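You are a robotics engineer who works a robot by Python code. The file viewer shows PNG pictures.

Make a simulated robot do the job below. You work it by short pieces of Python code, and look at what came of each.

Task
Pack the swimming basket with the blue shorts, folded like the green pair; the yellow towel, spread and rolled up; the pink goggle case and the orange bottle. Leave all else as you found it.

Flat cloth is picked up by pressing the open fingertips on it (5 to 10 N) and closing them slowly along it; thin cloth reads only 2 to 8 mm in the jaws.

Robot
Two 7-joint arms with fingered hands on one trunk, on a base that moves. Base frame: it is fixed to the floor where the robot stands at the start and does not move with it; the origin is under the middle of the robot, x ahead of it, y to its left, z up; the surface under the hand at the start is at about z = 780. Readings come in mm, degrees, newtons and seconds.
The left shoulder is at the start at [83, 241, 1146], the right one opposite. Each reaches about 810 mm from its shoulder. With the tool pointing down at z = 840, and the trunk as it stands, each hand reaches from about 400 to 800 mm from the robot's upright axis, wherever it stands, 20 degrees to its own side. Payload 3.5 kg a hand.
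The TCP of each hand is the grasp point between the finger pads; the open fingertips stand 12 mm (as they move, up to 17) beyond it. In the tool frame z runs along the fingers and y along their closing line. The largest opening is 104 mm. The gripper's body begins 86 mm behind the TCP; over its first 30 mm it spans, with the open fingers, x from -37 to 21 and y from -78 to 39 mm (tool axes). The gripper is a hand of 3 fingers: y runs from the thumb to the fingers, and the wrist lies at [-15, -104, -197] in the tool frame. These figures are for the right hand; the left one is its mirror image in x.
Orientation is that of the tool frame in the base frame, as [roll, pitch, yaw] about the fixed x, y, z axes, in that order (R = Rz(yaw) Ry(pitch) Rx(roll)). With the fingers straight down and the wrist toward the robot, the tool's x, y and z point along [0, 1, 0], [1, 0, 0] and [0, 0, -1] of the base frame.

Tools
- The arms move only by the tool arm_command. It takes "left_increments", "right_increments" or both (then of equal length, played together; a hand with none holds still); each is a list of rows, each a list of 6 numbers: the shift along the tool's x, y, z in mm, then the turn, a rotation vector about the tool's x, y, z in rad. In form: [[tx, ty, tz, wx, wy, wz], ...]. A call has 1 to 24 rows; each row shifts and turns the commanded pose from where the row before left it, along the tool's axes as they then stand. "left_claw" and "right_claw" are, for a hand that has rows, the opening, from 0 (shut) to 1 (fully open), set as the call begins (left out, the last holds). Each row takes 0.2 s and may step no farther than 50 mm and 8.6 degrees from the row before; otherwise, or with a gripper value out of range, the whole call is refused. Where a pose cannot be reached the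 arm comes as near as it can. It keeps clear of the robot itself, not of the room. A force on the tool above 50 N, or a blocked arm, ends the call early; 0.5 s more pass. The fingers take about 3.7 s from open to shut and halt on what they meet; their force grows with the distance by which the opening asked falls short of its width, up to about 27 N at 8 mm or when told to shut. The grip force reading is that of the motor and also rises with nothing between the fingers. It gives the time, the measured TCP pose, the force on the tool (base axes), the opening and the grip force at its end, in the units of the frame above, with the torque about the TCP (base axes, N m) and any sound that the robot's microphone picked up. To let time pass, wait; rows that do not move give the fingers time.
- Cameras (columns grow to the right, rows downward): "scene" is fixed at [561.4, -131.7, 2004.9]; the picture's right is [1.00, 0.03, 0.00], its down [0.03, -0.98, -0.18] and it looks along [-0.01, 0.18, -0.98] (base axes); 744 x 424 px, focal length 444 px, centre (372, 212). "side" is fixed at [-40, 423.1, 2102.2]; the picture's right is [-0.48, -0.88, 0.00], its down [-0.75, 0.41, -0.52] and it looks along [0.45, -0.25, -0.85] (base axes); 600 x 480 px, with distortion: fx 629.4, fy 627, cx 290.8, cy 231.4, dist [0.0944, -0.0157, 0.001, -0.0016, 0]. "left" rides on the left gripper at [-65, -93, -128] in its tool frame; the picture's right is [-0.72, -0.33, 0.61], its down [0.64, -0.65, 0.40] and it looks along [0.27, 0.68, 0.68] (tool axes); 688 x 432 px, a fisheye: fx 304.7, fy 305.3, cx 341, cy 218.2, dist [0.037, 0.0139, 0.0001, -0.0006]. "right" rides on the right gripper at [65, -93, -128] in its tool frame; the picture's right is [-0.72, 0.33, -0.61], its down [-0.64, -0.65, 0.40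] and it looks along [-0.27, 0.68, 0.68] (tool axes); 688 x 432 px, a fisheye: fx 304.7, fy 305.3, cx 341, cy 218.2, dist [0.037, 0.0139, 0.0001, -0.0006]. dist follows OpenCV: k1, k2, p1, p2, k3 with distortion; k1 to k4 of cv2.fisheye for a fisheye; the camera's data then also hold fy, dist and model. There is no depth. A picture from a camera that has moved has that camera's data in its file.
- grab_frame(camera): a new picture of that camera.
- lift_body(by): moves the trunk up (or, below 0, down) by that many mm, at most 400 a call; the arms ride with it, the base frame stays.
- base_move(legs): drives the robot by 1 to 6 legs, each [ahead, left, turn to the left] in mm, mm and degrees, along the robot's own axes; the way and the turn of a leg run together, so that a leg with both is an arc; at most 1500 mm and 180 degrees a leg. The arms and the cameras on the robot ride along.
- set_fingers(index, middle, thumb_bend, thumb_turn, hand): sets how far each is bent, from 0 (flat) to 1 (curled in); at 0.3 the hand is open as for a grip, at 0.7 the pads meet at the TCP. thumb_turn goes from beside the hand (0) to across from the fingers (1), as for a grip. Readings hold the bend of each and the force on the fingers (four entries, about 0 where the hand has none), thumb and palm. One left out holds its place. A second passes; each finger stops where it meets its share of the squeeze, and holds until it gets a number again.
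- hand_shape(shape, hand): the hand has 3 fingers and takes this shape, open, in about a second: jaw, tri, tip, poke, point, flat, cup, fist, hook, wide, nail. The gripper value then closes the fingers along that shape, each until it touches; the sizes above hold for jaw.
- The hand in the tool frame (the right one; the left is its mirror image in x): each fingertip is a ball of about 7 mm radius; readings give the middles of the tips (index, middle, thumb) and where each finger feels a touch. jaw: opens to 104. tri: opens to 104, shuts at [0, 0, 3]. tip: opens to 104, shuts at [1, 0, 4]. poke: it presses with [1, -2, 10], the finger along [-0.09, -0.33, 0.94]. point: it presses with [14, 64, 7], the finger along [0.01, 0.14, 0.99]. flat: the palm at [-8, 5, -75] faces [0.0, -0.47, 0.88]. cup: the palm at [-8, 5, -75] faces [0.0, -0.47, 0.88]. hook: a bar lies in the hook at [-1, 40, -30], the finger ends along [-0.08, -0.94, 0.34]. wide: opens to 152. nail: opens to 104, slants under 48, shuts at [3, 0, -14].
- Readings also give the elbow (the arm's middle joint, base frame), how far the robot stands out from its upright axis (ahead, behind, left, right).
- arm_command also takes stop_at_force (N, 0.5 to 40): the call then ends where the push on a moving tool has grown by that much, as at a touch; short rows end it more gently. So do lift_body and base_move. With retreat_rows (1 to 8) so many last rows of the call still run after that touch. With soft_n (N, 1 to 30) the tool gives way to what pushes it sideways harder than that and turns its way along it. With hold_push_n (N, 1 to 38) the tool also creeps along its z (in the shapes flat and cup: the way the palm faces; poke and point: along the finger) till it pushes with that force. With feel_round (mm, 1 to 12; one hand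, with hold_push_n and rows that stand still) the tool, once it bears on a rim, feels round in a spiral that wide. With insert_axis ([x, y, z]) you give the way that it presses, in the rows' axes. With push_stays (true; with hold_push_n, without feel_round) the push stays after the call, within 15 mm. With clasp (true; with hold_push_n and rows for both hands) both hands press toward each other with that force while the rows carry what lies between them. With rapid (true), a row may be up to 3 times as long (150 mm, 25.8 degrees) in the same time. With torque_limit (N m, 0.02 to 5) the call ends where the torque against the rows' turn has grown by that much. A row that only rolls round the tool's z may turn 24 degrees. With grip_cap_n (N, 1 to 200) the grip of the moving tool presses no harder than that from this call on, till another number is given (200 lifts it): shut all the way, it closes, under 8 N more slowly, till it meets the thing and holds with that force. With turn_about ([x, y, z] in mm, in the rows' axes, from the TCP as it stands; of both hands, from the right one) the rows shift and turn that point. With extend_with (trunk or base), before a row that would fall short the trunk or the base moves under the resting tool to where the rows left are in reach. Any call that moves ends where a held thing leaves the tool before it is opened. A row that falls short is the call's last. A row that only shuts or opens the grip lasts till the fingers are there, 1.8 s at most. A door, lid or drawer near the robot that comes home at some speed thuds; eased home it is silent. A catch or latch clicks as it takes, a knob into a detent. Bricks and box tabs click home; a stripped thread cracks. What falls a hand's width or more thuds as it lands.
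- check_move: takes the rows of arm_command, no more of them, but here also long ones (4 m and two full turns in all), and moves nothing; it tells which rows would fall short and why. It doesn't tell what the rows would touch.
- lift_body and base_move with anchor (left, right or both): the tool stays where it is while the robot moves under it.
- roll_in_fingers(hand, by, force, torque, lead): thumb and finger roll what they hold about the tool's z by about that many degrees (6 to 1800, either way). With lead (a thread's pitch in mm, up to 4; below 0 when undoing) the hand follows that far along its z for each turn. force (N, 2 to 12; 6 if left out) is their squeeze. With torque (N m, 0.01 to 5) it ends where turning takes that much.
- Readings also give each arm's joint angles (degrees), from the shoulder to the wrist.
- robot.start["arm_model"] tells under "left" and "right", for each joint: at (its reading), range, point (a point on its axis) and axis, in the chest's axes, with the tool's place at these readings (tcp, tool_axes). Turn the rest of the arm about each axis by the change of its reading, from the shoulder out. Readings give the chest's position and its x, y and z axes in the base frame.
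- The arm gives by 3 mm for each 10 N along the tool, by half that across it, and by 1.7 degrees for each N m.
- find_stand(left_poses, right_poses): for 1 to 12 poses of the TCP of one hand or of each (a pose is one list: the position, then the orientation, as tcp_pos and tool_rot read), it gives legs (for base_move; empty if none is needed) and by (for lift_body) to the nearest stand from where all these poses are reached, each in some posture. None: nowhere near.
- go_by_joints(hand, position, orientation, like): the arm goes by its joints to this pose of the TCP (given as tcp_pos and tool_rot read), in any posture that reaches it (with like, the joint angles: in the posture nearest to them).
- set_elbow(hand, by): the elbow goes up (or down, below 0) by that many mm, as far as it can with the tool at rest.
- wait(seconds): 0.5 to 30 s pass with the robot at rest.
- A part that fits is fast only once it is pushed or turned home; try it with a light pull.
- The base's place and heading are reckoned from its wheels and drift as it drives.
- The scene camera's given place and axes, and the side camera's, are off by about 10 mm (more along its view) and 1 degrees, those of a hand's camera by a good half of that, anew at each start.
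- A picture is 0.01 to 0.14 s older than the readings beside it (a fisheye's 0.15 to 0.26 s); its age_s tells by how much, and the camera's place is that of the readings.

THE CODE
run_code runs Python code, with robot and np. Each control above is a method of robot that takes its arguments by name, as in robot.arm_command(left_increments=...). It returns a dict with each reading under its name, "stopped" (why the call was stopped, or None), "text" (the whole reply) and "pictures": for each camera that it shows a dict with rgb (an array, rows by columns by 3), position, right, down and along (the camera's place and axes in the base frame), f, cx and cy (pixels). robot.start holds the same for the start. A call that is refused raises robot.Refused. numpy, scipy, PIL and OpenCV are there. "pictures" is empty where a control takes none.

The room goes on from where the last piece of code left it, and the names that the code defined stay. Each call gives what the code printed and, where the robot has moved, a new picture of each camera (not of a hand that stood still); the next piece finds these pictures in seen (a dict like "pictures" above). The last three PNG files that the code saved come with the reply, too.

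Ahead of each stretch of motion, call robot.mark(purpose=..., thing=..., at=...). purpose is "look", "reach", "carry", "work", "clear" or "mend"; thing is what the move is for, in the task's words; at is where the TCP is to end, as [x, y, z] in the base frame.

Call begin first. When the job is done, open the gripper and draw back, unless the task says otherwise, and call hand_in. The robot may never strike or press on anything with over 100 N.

Request:
begin()

```text
The code runs in /workdir/runs/start0.
t: 0.0
left_tcp_pos: [317.9, 469.7, 993.5]
left_tool_rot: [-180.0, 0.0, 90.0]
left_ft_force: [0.0, 0.0, 0.0]
left_moment: [0.0, 0.0, 0.0]
left_opening: 103.5
left_finger_force: 0.1
left_shape: jaw
left_bend: [0.3, 0.3, 0.3, 0.97]
left_finger forces: [0.1, 0.1, 0.0, 0.0, 0.0, 0.0]
left_fingertips: [[-6.2, 58.4, 3.9], [11.4, 58.6, 3.6], [0.1, -58.8, 1.9]]
left_joint angles: [-19.1, 51.9, 68.4, 134.0, 77.9, -98.2, 7.8]
left_elbow: [12.0, 494.0, 997.0]
right_tcp_pos: [464.7, 90.2, 1022.0]
right_tool_rot: [179.8, -0.1, 90.1]
right_ft_force: [0.0, 0.0, 0.0]
right_moment: [0.0, 0.0, 0.0]
right_opening: 103.5
right_finger_force: 0.1
right_shape: jaw
right_bend: [0.3, 0.3, 0.3, 0.97]
right_finger forces: [0.0, 0.1, 0.0, 0.0, 0.0, 0.0]
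right_fingertips: [[6.4, 58.2, 2.1], [-11.2, 58.5, 3.6], [0.0, -59.1, 2.1]]
right_joint angles: [109.8, -1.5, -85.3, 97.7, -116.9, 98.3, -83.9]
right_elbow: [379.0, -204.0, 1199.0]
trunk travel left (down, up): [-244.0, 510.0]
robot x, y, heading: [-3.4, -4.1, 0.1]
stands out: [540.0, 240.0, 560.0, 300.0]
chest position: [63.7, 0.0, 1149.7]
chest axes: [[0.9842, 0.0, -0.1769], [0.0, 1.0, 0.0], [0.1769, 0.0, 0.9842]]
at 0 s; pictures: scene, right, left, side
```

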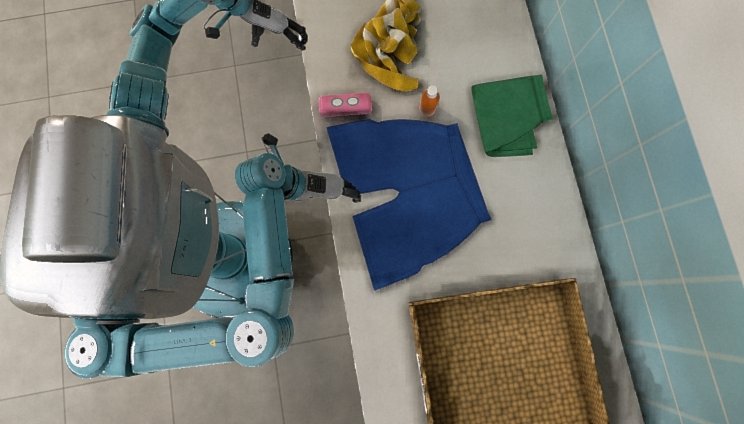

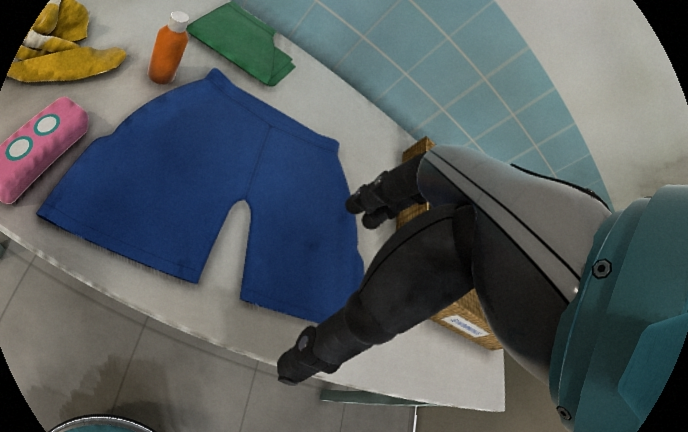

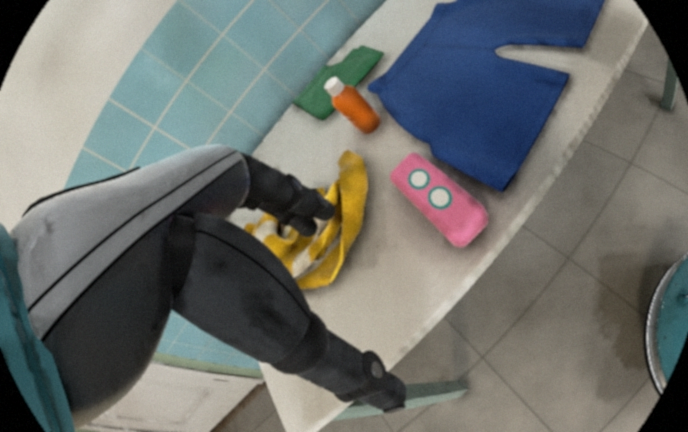

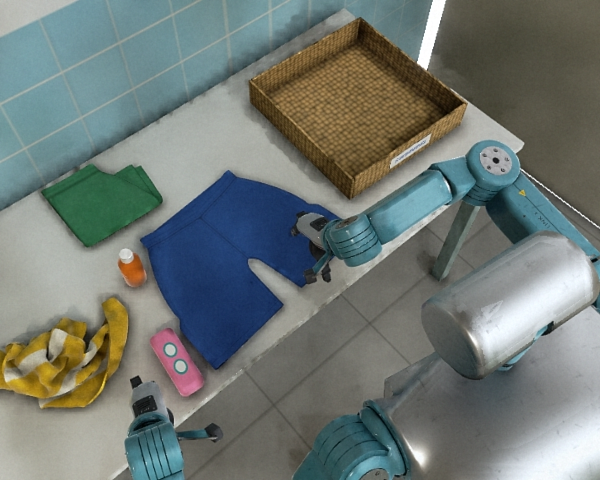

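```python
import numpy as np, cv2, json
from PIL import Image
from scipy.spatial.transform import Rotation as Rot
S=robot.start
print(S.keys())
for k,v in S['pictures'].items():
    print(k,{a:(b if a!='rgb' else b.shape) for a,b in v.items()})
print(S['arm_model'])
def save(img,name,box=None,s=3):
    im=Image.fromarray(img)
    if box: im=im.crop(box)
    im=im.resize((int(im.width*s),int(im.height*s)),Image.LANCZOS); im.save(name)
P0=S['pictures']
save(P0['scene']['rgb'],'a.png',(290,0,660,424),3)
save(P0['side']['rgb'],'b.png',(0,0,540,480),2.5)
save(P0['scene']['rgb'],'c.png',(450,55,570,175),8)
```

```text
dict_keys(['stopped', 'text', 't', 'left_tcp_pos', 'left_tool_rot', 'left_ft_force', 'left_moment', 'left_opening', 'left_finger_force', 'left_shape', 'left_bend', 'left_finger forces', 'left_fingertips', 'left_joint angles', 'left_elbow', 'right_tcp_pos', 'right_tool_rot', 'right_ft_force', 'right_moment', 'right_opening', 'right_finger_force', 'right_shape', 'right_bend', 'right_finger forces', 'right_fingertips', 'right_joint angles', 'right_elbow', 'trunk travel left (down, up)', 'robot x, y, heading', 'stands out', 'chest position', 'chest axes', 'pictures', 'arm_model'])
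scene {'position': array([ 561.4, -131.7, 2004.9]), 'right': array([0.9996, 0.0281, 0.    ]), 'down': array([ 0.0276, -0.9835, -0.179 ]), 'along': array([-0.005 ,  0.179 , -0.9838]), 'f': 443.8, 'cx': 372.0, 'cy': 212.0, 'age_s': 0.125, 'rgb': (424, 744, 3)}
right {'position': array([ 371.4,  155.5, 1149.5]), 'right': array([ 0.3245, -0.719 ,  0.6146]), 'down': array([-0.6498, -0.6416, -0.4075]), 'along': array([ 0.6874, -0.2671, -0.6754]), 'f': 304.7, 'cx': 341.0, 'cy': 218.2, 'fy': 305.3, 'dist': array([ 0.037 ,  0.0139,  0.0001, -0.0006]), 'model': 'fisheye', 'age_s': 0.212, 'rgb': (432, 688, 3)}
left {'position': array([ 225.1,  404.9, 1122.6]), 'right': array([-0.3253, -0.7205, -0.6124]), 'down': array([-0.6533,  0.6394, -0.4053]), 'along': array([ 0.6836,  0.2683, -0.6788]), 'f': 304.7, 'cx': 341.0, 'cy': 218.2, 'fy': 305.3, 'dist': array([ 0.037 ,  0.0139,  0.0001, -0.0006]), 'model': 'fisheye', 'age_s': 0.232, 'rgb': (432, 688, 3)}
side {'position': array([ -40. ,  423.1, 2102.2]), 'right': array([-0.4829, -0.8757,  0.    ]), 'down': array([-0.7486,  0.4128, -0.5188]), 'along': array([ 0.4543, -0.2505, -0.8549]), 'f': 629.4, 'cx': 290.8, 'cy': 231.4, 'fy': 627.0, 'dist': array([ 0.0944, -0.0157,  0.001 , -0.0016,  0.    ]), 'model': 'radial', 'age_s': 0.118, 'rgb': (480, 600, 3)}
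{'left': {'at': [-19.1, 51.88, 68.42, 133.97, 77.88, -98.16, 7.76], 'range': [[-66.0, 170.0], [-23.0, 147.0], [-147.0, 147.0], [2.0, 144.0], [-164.0, 164.0], [-115.0, 115.0], [-172.0, 172.0]], 'point': [[20.0, 173.5, 0.0], [20.0, 240.5, 0.0], [1.7, 311.7, -52.8], [-24.1, 494.3, -159.5], [33.6, 510.2, -87.5], [140.1, 485.0, 66.9], [180.5, 484.9, 29.6]], 'axis': [[0.0, -1.0, 0.0], [0.945, 0.0, -0.3272], [0.202, -0.7867, 0.5833], [0.784, -0.2271, -0.5777], [-0.5627, 0.133, -0.8159], [-0.0917, -0.9909, -0.0983], [-0.7334, 0.0004, 0.6798]], 'slides': [False, False, False, False, False, False, False], 'tcp': [277.8, 469.7, -108.7], 'tool_axes': [[-0.0001, 1.0, -0.0008], [0.9843, 0.0002, 0.1766], [0.1766, -0.0007, -0.9843]]}, 'right': {'at': [109.84, -1.54, -85.3, 97.71, -116.89, 98.33, -83.92], 'range': [[-66.0, 170.0], [-23.0, 147.0], [-147.0, 147.0], [2.0, 144.0], [-164.0, 164.0], [-115.0, 115.0], [-172.0, 172.0]], 'point': [[20.0, -173.5, 0.0], [20.0, -240.5, 0.0], [105.1, -238.1, 30.7], [302.1, -203.8, 104.3], [312.7, -111.6, 116.2], [278.9, 74.6, 120.3], [319.4, 74.7, 83.1]], 'axis': [[0.0, -1.0, 0.0], [0.3395, 0.0, -0.9406], [0.9403, 0.0268, 0.3393], [-0.3363, -0.0819, 0.9382], [-0.1786, 0.9837, 0.0218], [-0.6726, -0.1059, -0.7324], [0.7364, 0.0015, -0.6766]], 'slides': [False, False, False, False, False, False, False], 'tcp': [417.3, 90.1, -54.8], 'tool_axes': [[-0.0011, 1.0, 0.001], [0.9835, 0.0009, 0.1809], [0.1809, 0.0012, -0.9835]]}}
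at 0 s; pictures: a.png, b.png, c.png
```

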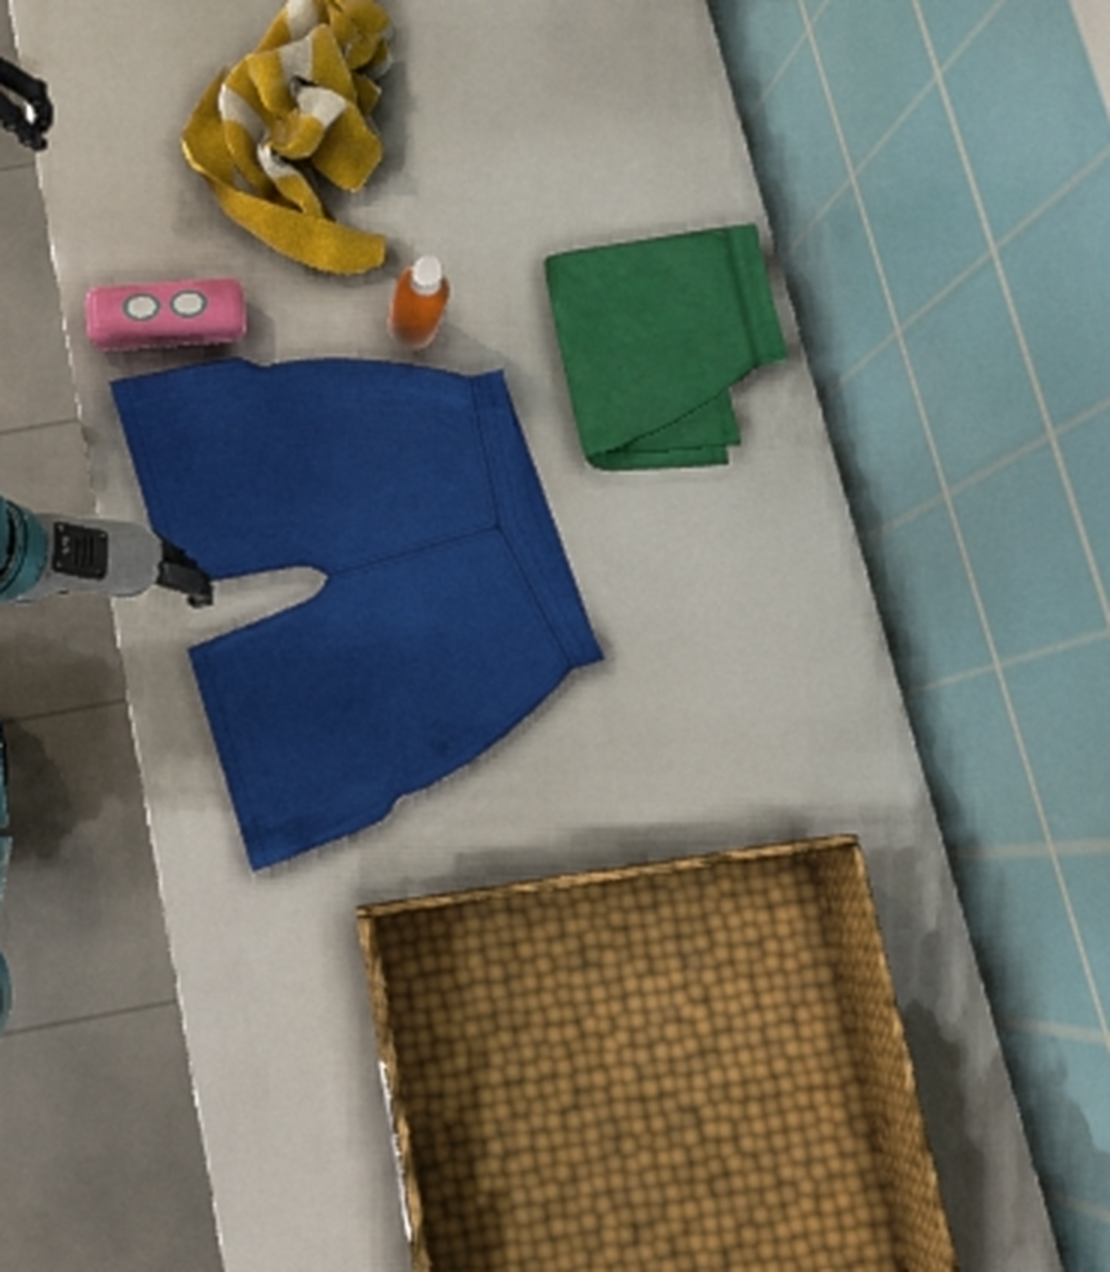

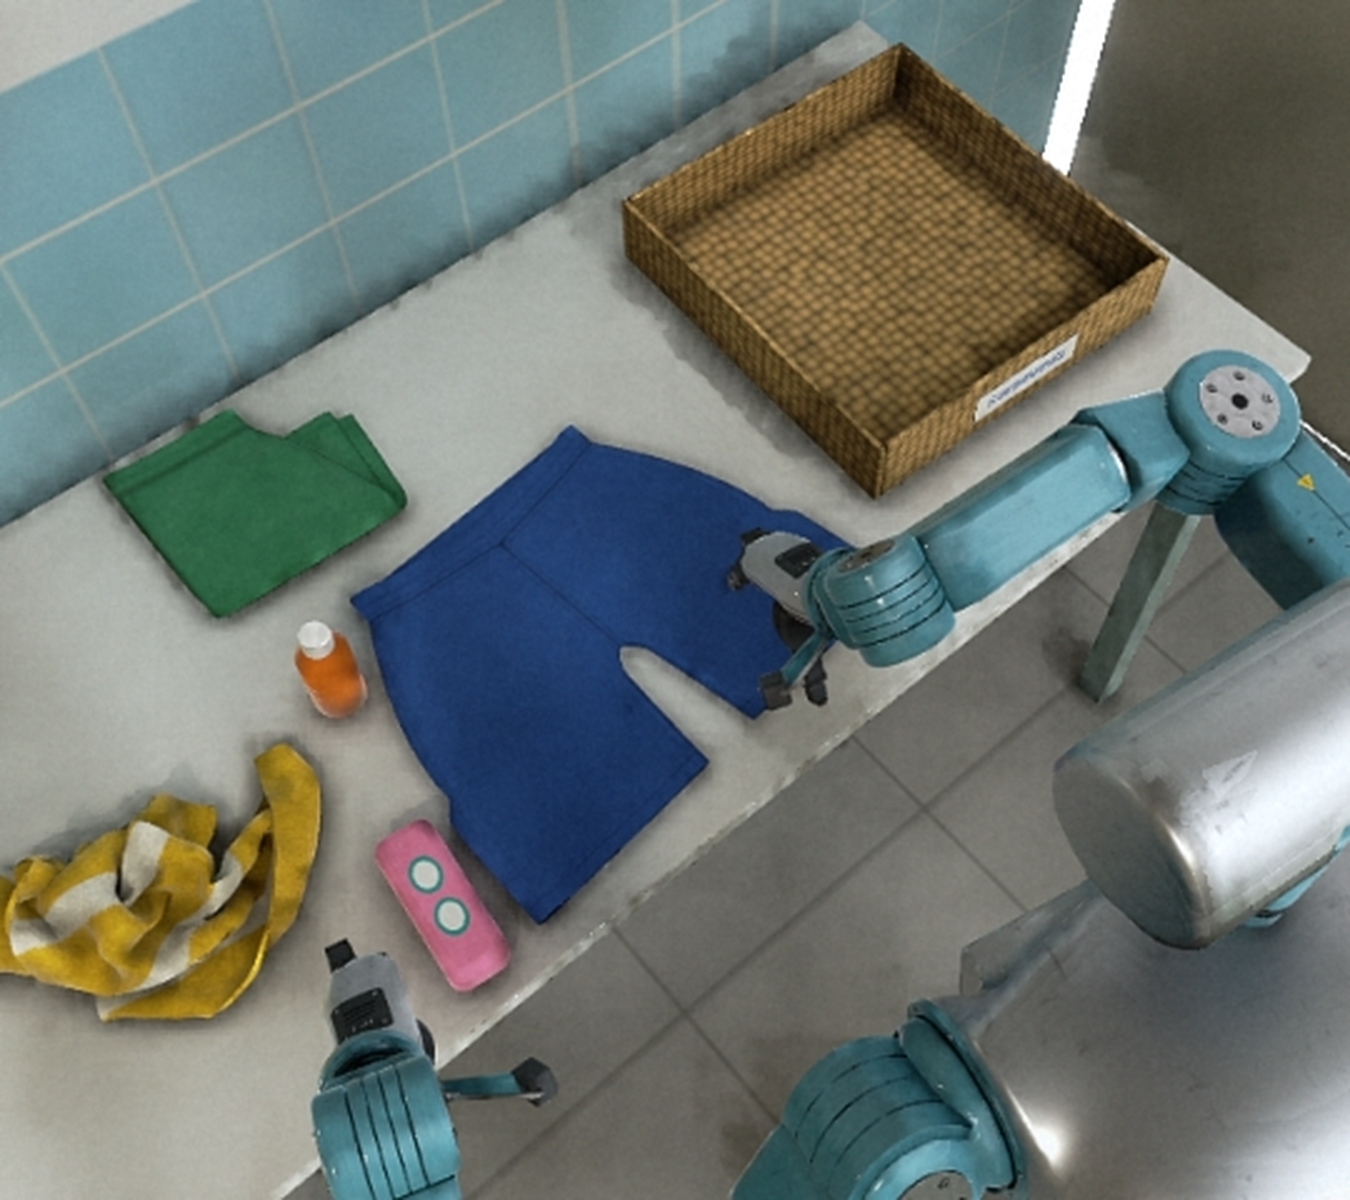

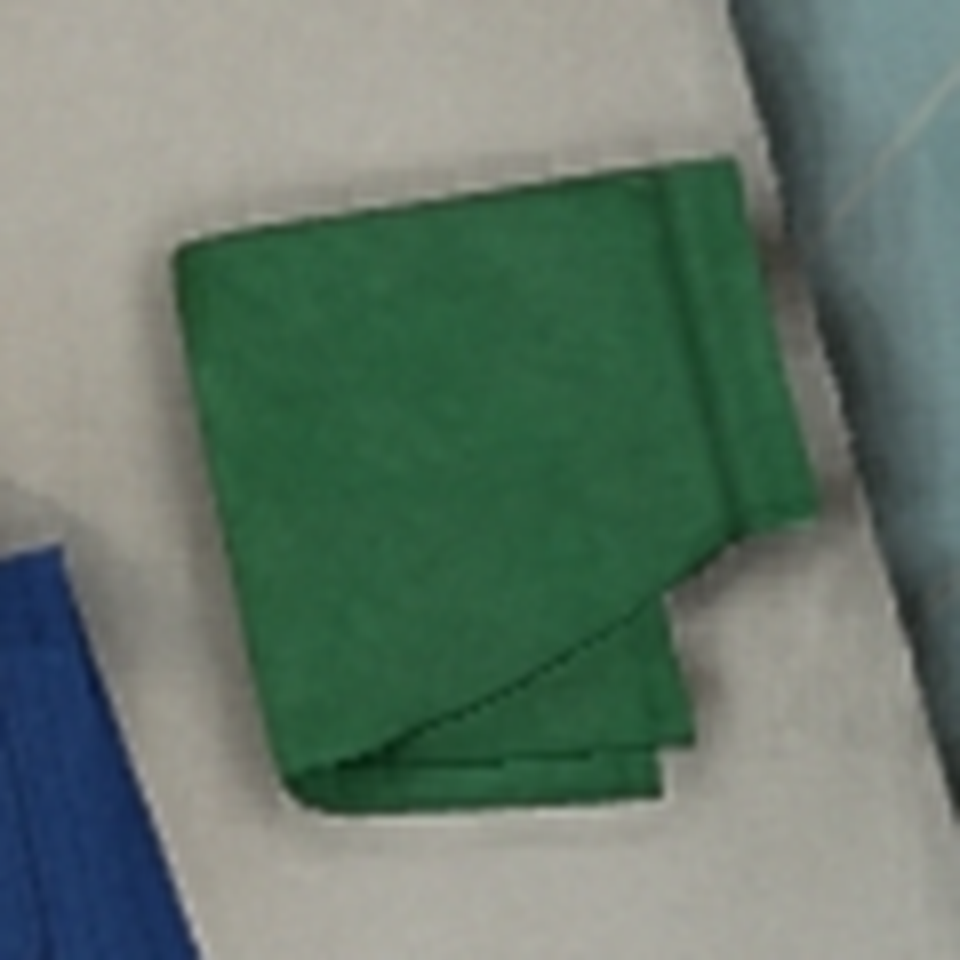

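```python
def project(c,Pw):
    Pw=np.asarray(Pw,float); d=Pw-c['position']
    x=d@c['right']; y=d@c['down']; z=d@c['along']
    fx=c['f']; fy=c.get('fy',fx); m=c.get('model')
    if m=='fisheye':
        r=np.hypot(x,y); th=np.arctan2(r,z); k=c['dist']
        td=th*(1+k[0]*th**2+k[1]*th**4+k[2]*th**6+k[3]*th**8)
        s=td/np.maximum(r,1e-9); u=x*s; v=y*s
    else:
        u=x/z; v=y/z
        if m=='radial':
            k1,k2,p1,p2,k3=c['dist']; r2=u*u+v*v; f=1+k1*r2+k2*r2**2+k3*r2**3
            u,v=u*f+2*p1*u*v+p2*(r2+2*u*u), v*f+p1*(r2+2*v*v)+2*p2*u*v
    return np.stack([fx*u+c['cx'],fy*v+c['cy']],-1)
def ray(c,px):
    fx=c['f']; fy=c.get('fy',fx); m=c.get('model')
    u=(px[0]-c['cx'])/fx; v=(px[1]-c['cy'])/fy
    if m=='fisheye':
        td=np.hypot(u,v); k=c['dist']; th=td
        for _ in range(30): th=td/(1+k[0]*th**2+k[1]*th**4+k[2]*th**6+k[3]*th**8)
        d=np.array([np.sin(th)*u/max(td,1e-9),np.sin(th)*v/max(td,1e-9),np.cos(th)])
    elif m=='radial':
        p=cv2.undistortPoints(np.array([[[u,v]]],float),np.eye(3),np.array(c['dist']))[0,0]; d=np.array([p[0],p[1],1])
    else: d=np.array([u,v,1.])
    w=d[0]*c['right']+d[1]*c['down']+d[2]*c['along']; return w/np.linalg.norm(w)
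def hit(c,px,z=780):
    w=ray(c,px); t=(z-c['position'][2])/w[2]; return c['position']+t*w
def tri(*obs):
    A=np.zeros((3,3)); b=np.zeros(3)
    for c,px in obs:
        w=ray(c,px); M=np.eye(3)-np.outer(w,w); A+=M; b+=M@c['position']
    p=np.linalg.solve(A,b)
    return p,[round(float(np.linalg.norm(np.cross(p-c['position'],ray(c,px)))),1) for c,px in obs]
def ortho(c,xr=(250,1200),yr=(-800,1000),z=780,s=1.0,grid=100,name=None,pts=None):
    # up = +x, left = +y
    xs=np.arange(xr[1],xr[0],-1/s); ys=np.arange(yr[1],yr[0],-1/s)
    Y,X=np.meshgrid(ys,xs); Pw=np.stack([X,Y,np.full_like(X,z)],-1)
    uv=project(c,Pw).astype(np.float32)
    im=cv2.remap(c['rgb'],uv[...,0],uv[...,1],cv2.INTER_CUBIC).copy()
    if grid:
        ov=im.copy()
        for x in range(int(np.ceil(xr[0]/grid))*grid,int(xr[1]),grid):
            r=int((xr[1]-x)*s); cv2.line(ov,(0,r),(im.shape[1],r),(255,255,255),1); cv2.putText(im,str(x),(2,r-2),0,0.45,(255,0,0),1);cv2.putText(ov,str(x),(2,r-2),0,0.45,(255,0,0),1)
        for y in range(int(np.ceil(yr[0]/grid))*grid,int(yr[1]),grid):
            q=int((yr[1]-y)*s); cv2.line(ov,(q,0),(q,im.shape[0]),(255,255,255),1); cv2.putText(im,str(y),(q+2,12),0,0.45,(255,0,0),1);cv2.putText(ov,str(y),(q+2,12),0,0.45,(255,0,0),1)
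        im=cv2.addWeighted(im,0.7,ov,0.3,0)
    if pts is not None:
        for p in pts: cv2.circle(im,(int((yr[1]-p[1])*s),int((xr[1]-p[0])*s)),4,(255,0,255),1)
    if name: Image.fromarray(im).save(name)
    return im
np.set_printoptions(precision=1,suppress=True)
ortho(P0['scene'],name='a.png',s=0.9);ortho(P0['side'],name='b.png',s=0.9)
a=ortho(P0['left'],yr=(-400,1200),s=0.8);b=ortho(P0['right'],yr=(-800,800),s=0.8)
Image.fromarray(np.vstack([a,b])).save('c.png')
```

```text
at 0 s; pictures: a.png, b.png, c.png
```

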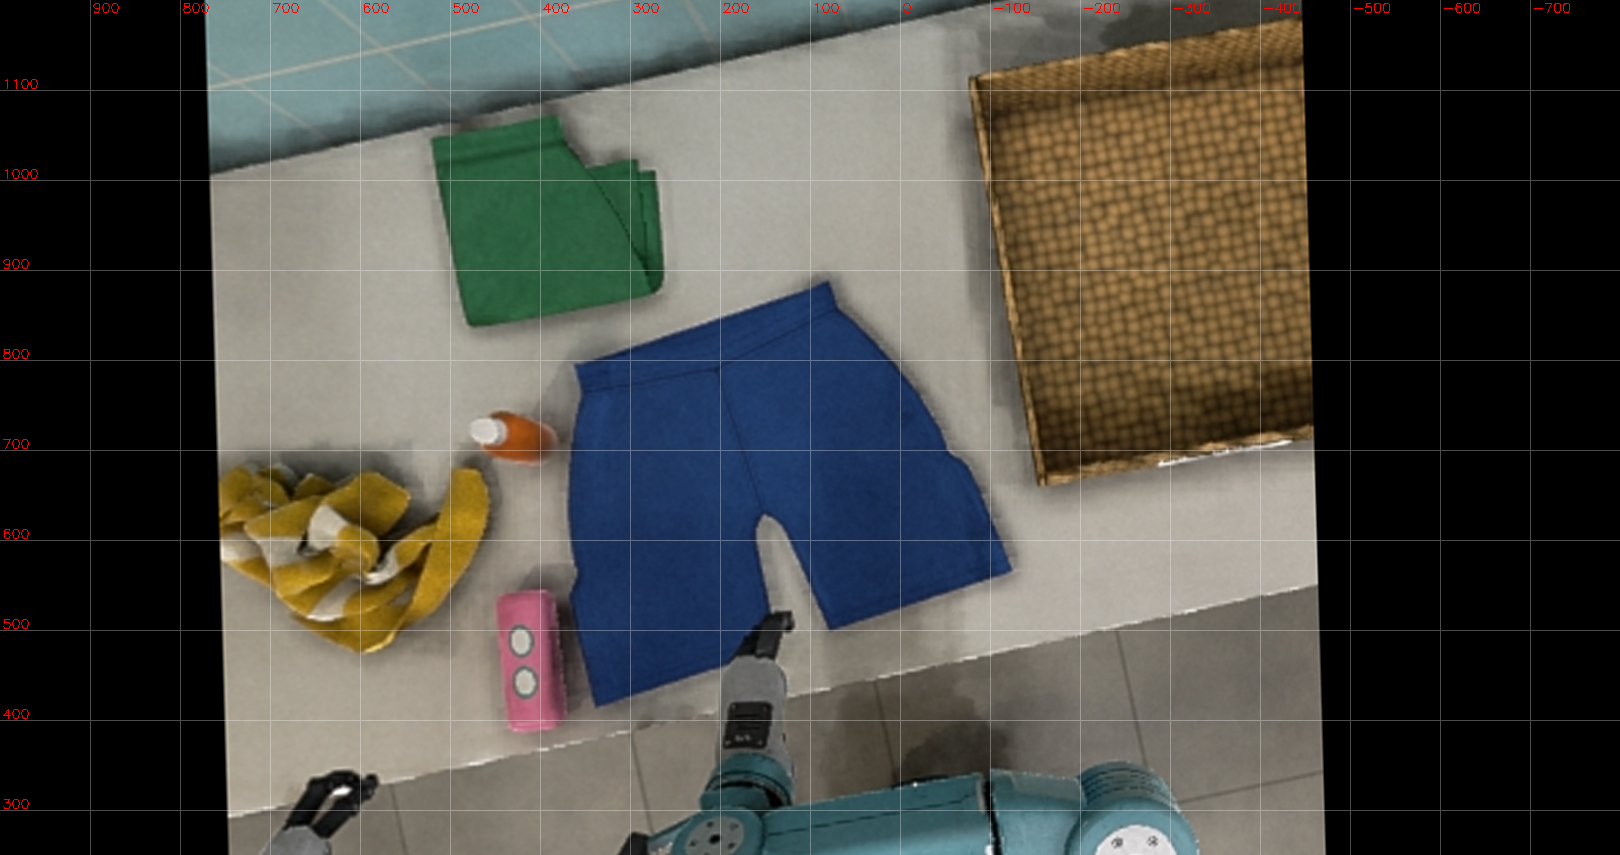

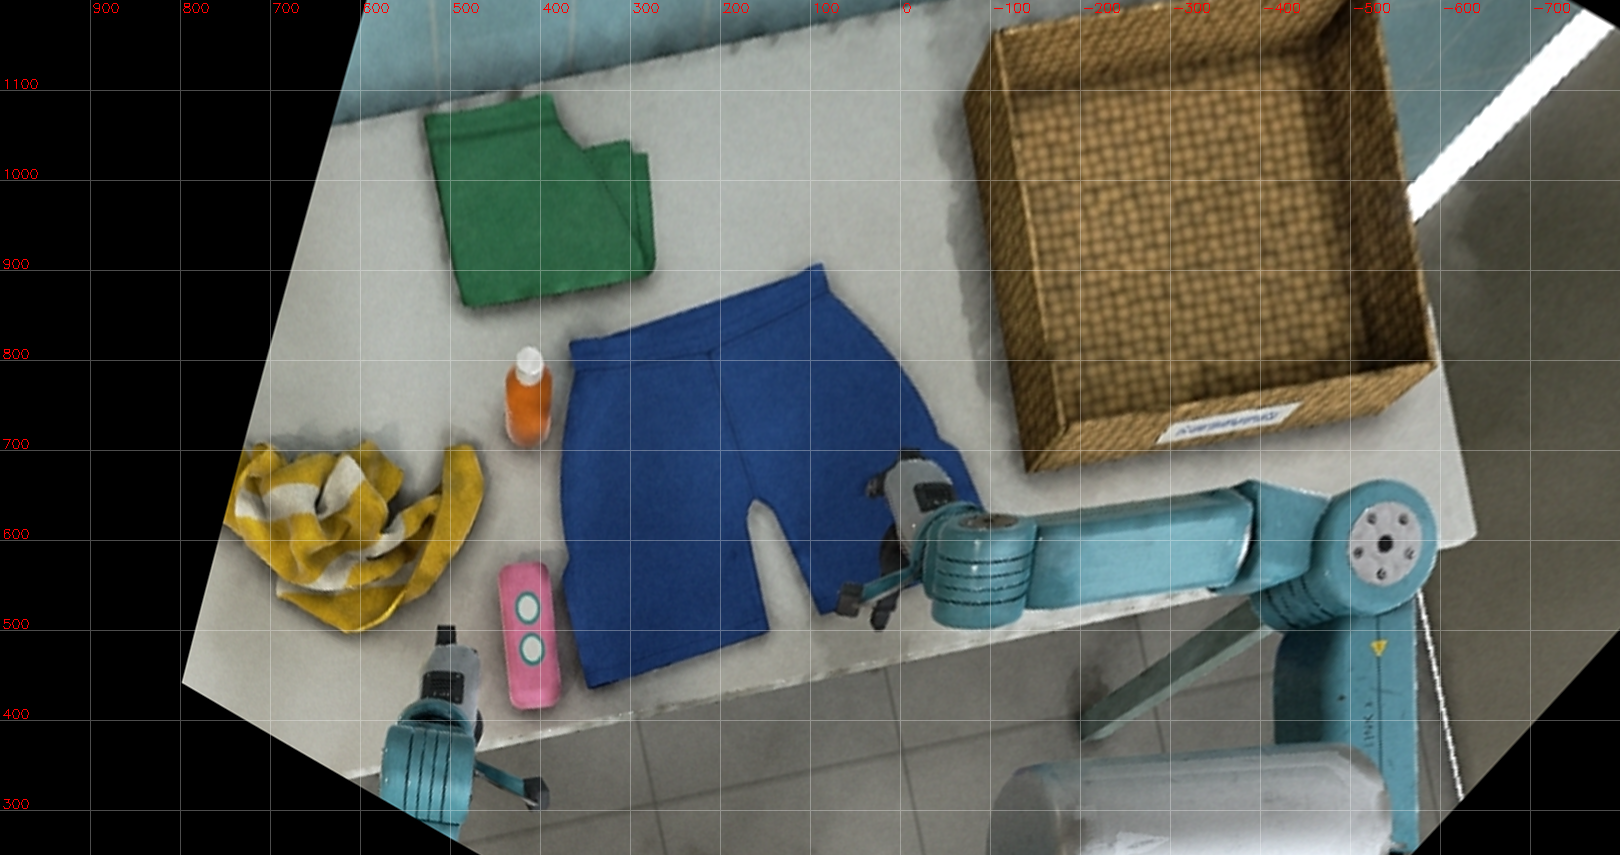

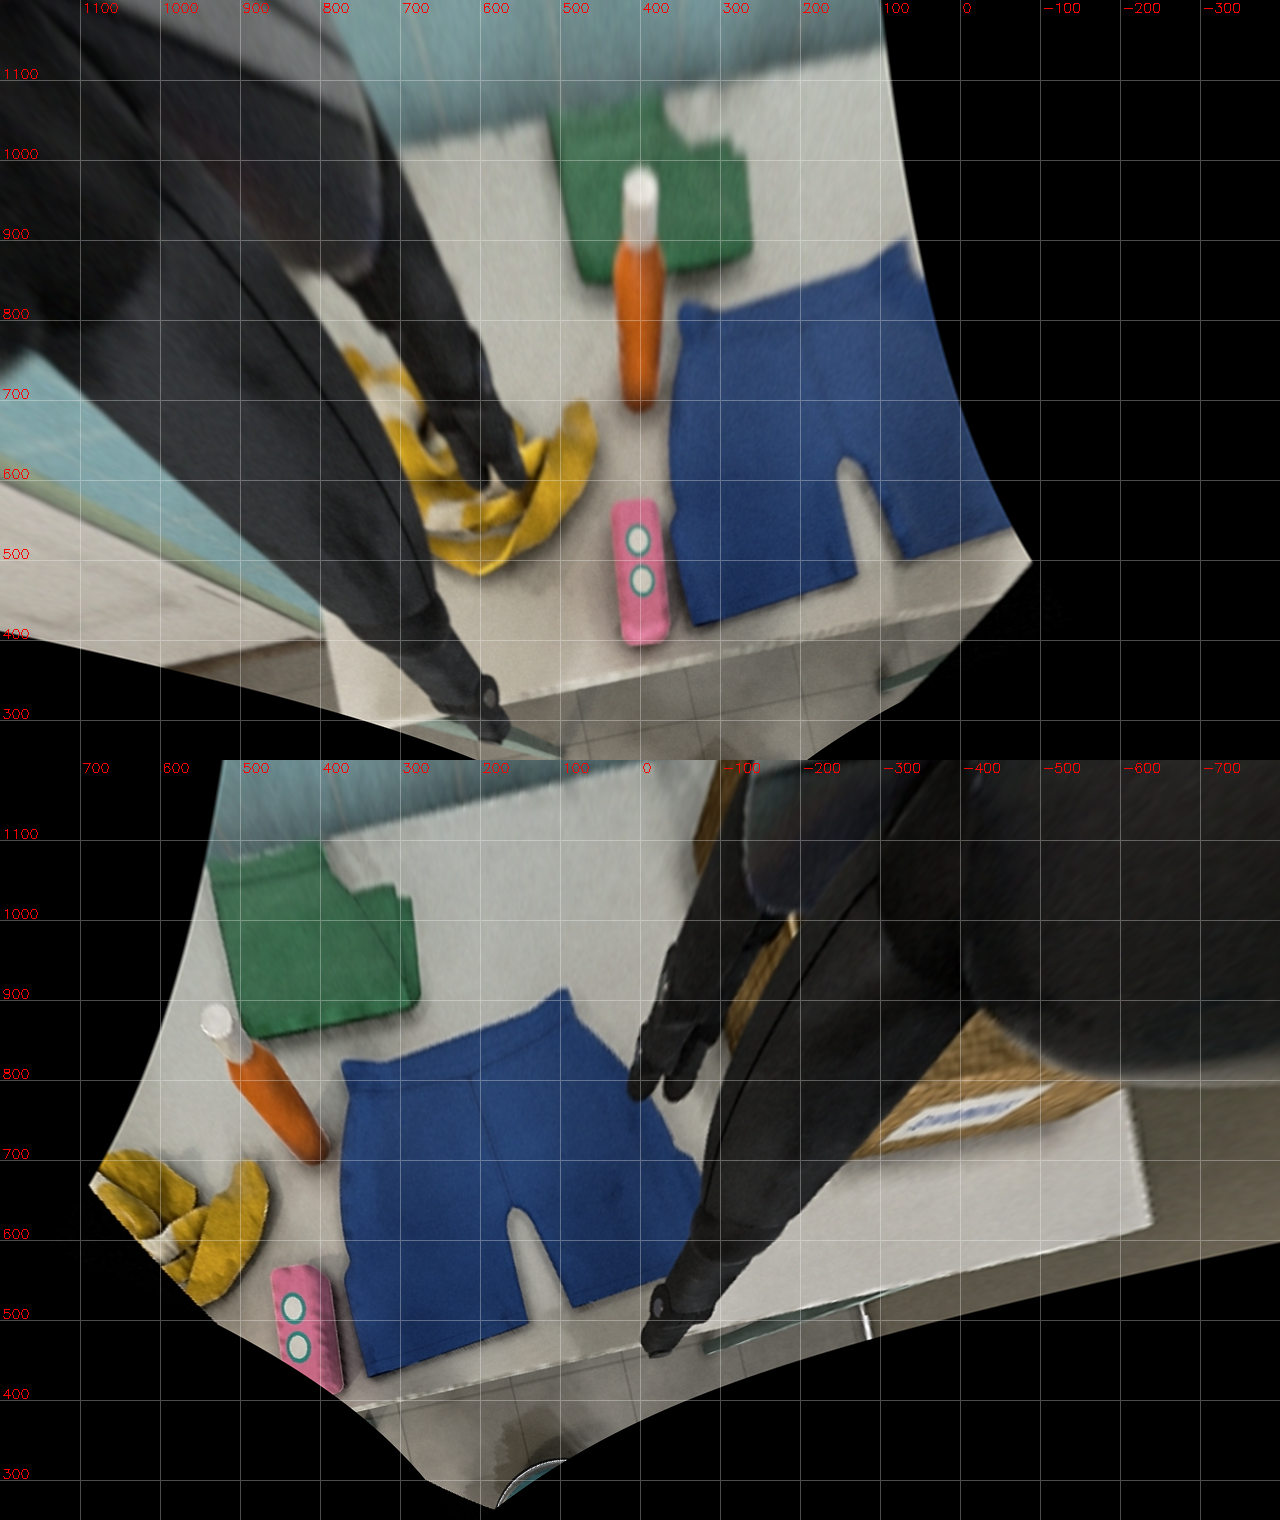

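```python
def avg_frame(cam,n=4):
    fs=[robot.grab_frame(camera=cam) for _ in range(n)]
    c=dict(fs[-1]['pictures'][cam]) 
    c['rgb']=np.clip(np.mean([f['pictures'][cam]['rgb'].astype(float) for f in fs],0),0,255).astype(np.uint8)
    return c
A0={k:avg_frame(k) for k in ['scene','side','left','right']}
def enh(img,g=0.7):
    return (255*(img/255.)**g).astype(np.uint8)
save(enh(A0['right']['rgb']),'a.png',(20,0,380,330),4)
save(enh(A0['side']['rgb']),'b.png',(30,150,250,300),6.5)
save(enh(A0['left']['rgb']),'c.png',(220,0,620,300),3.5)
print(robot.grab_frame(camera='scene')['text'][:300])
```

```text
taken
at 0 s; pictures: a.png, b.png, c.png
```

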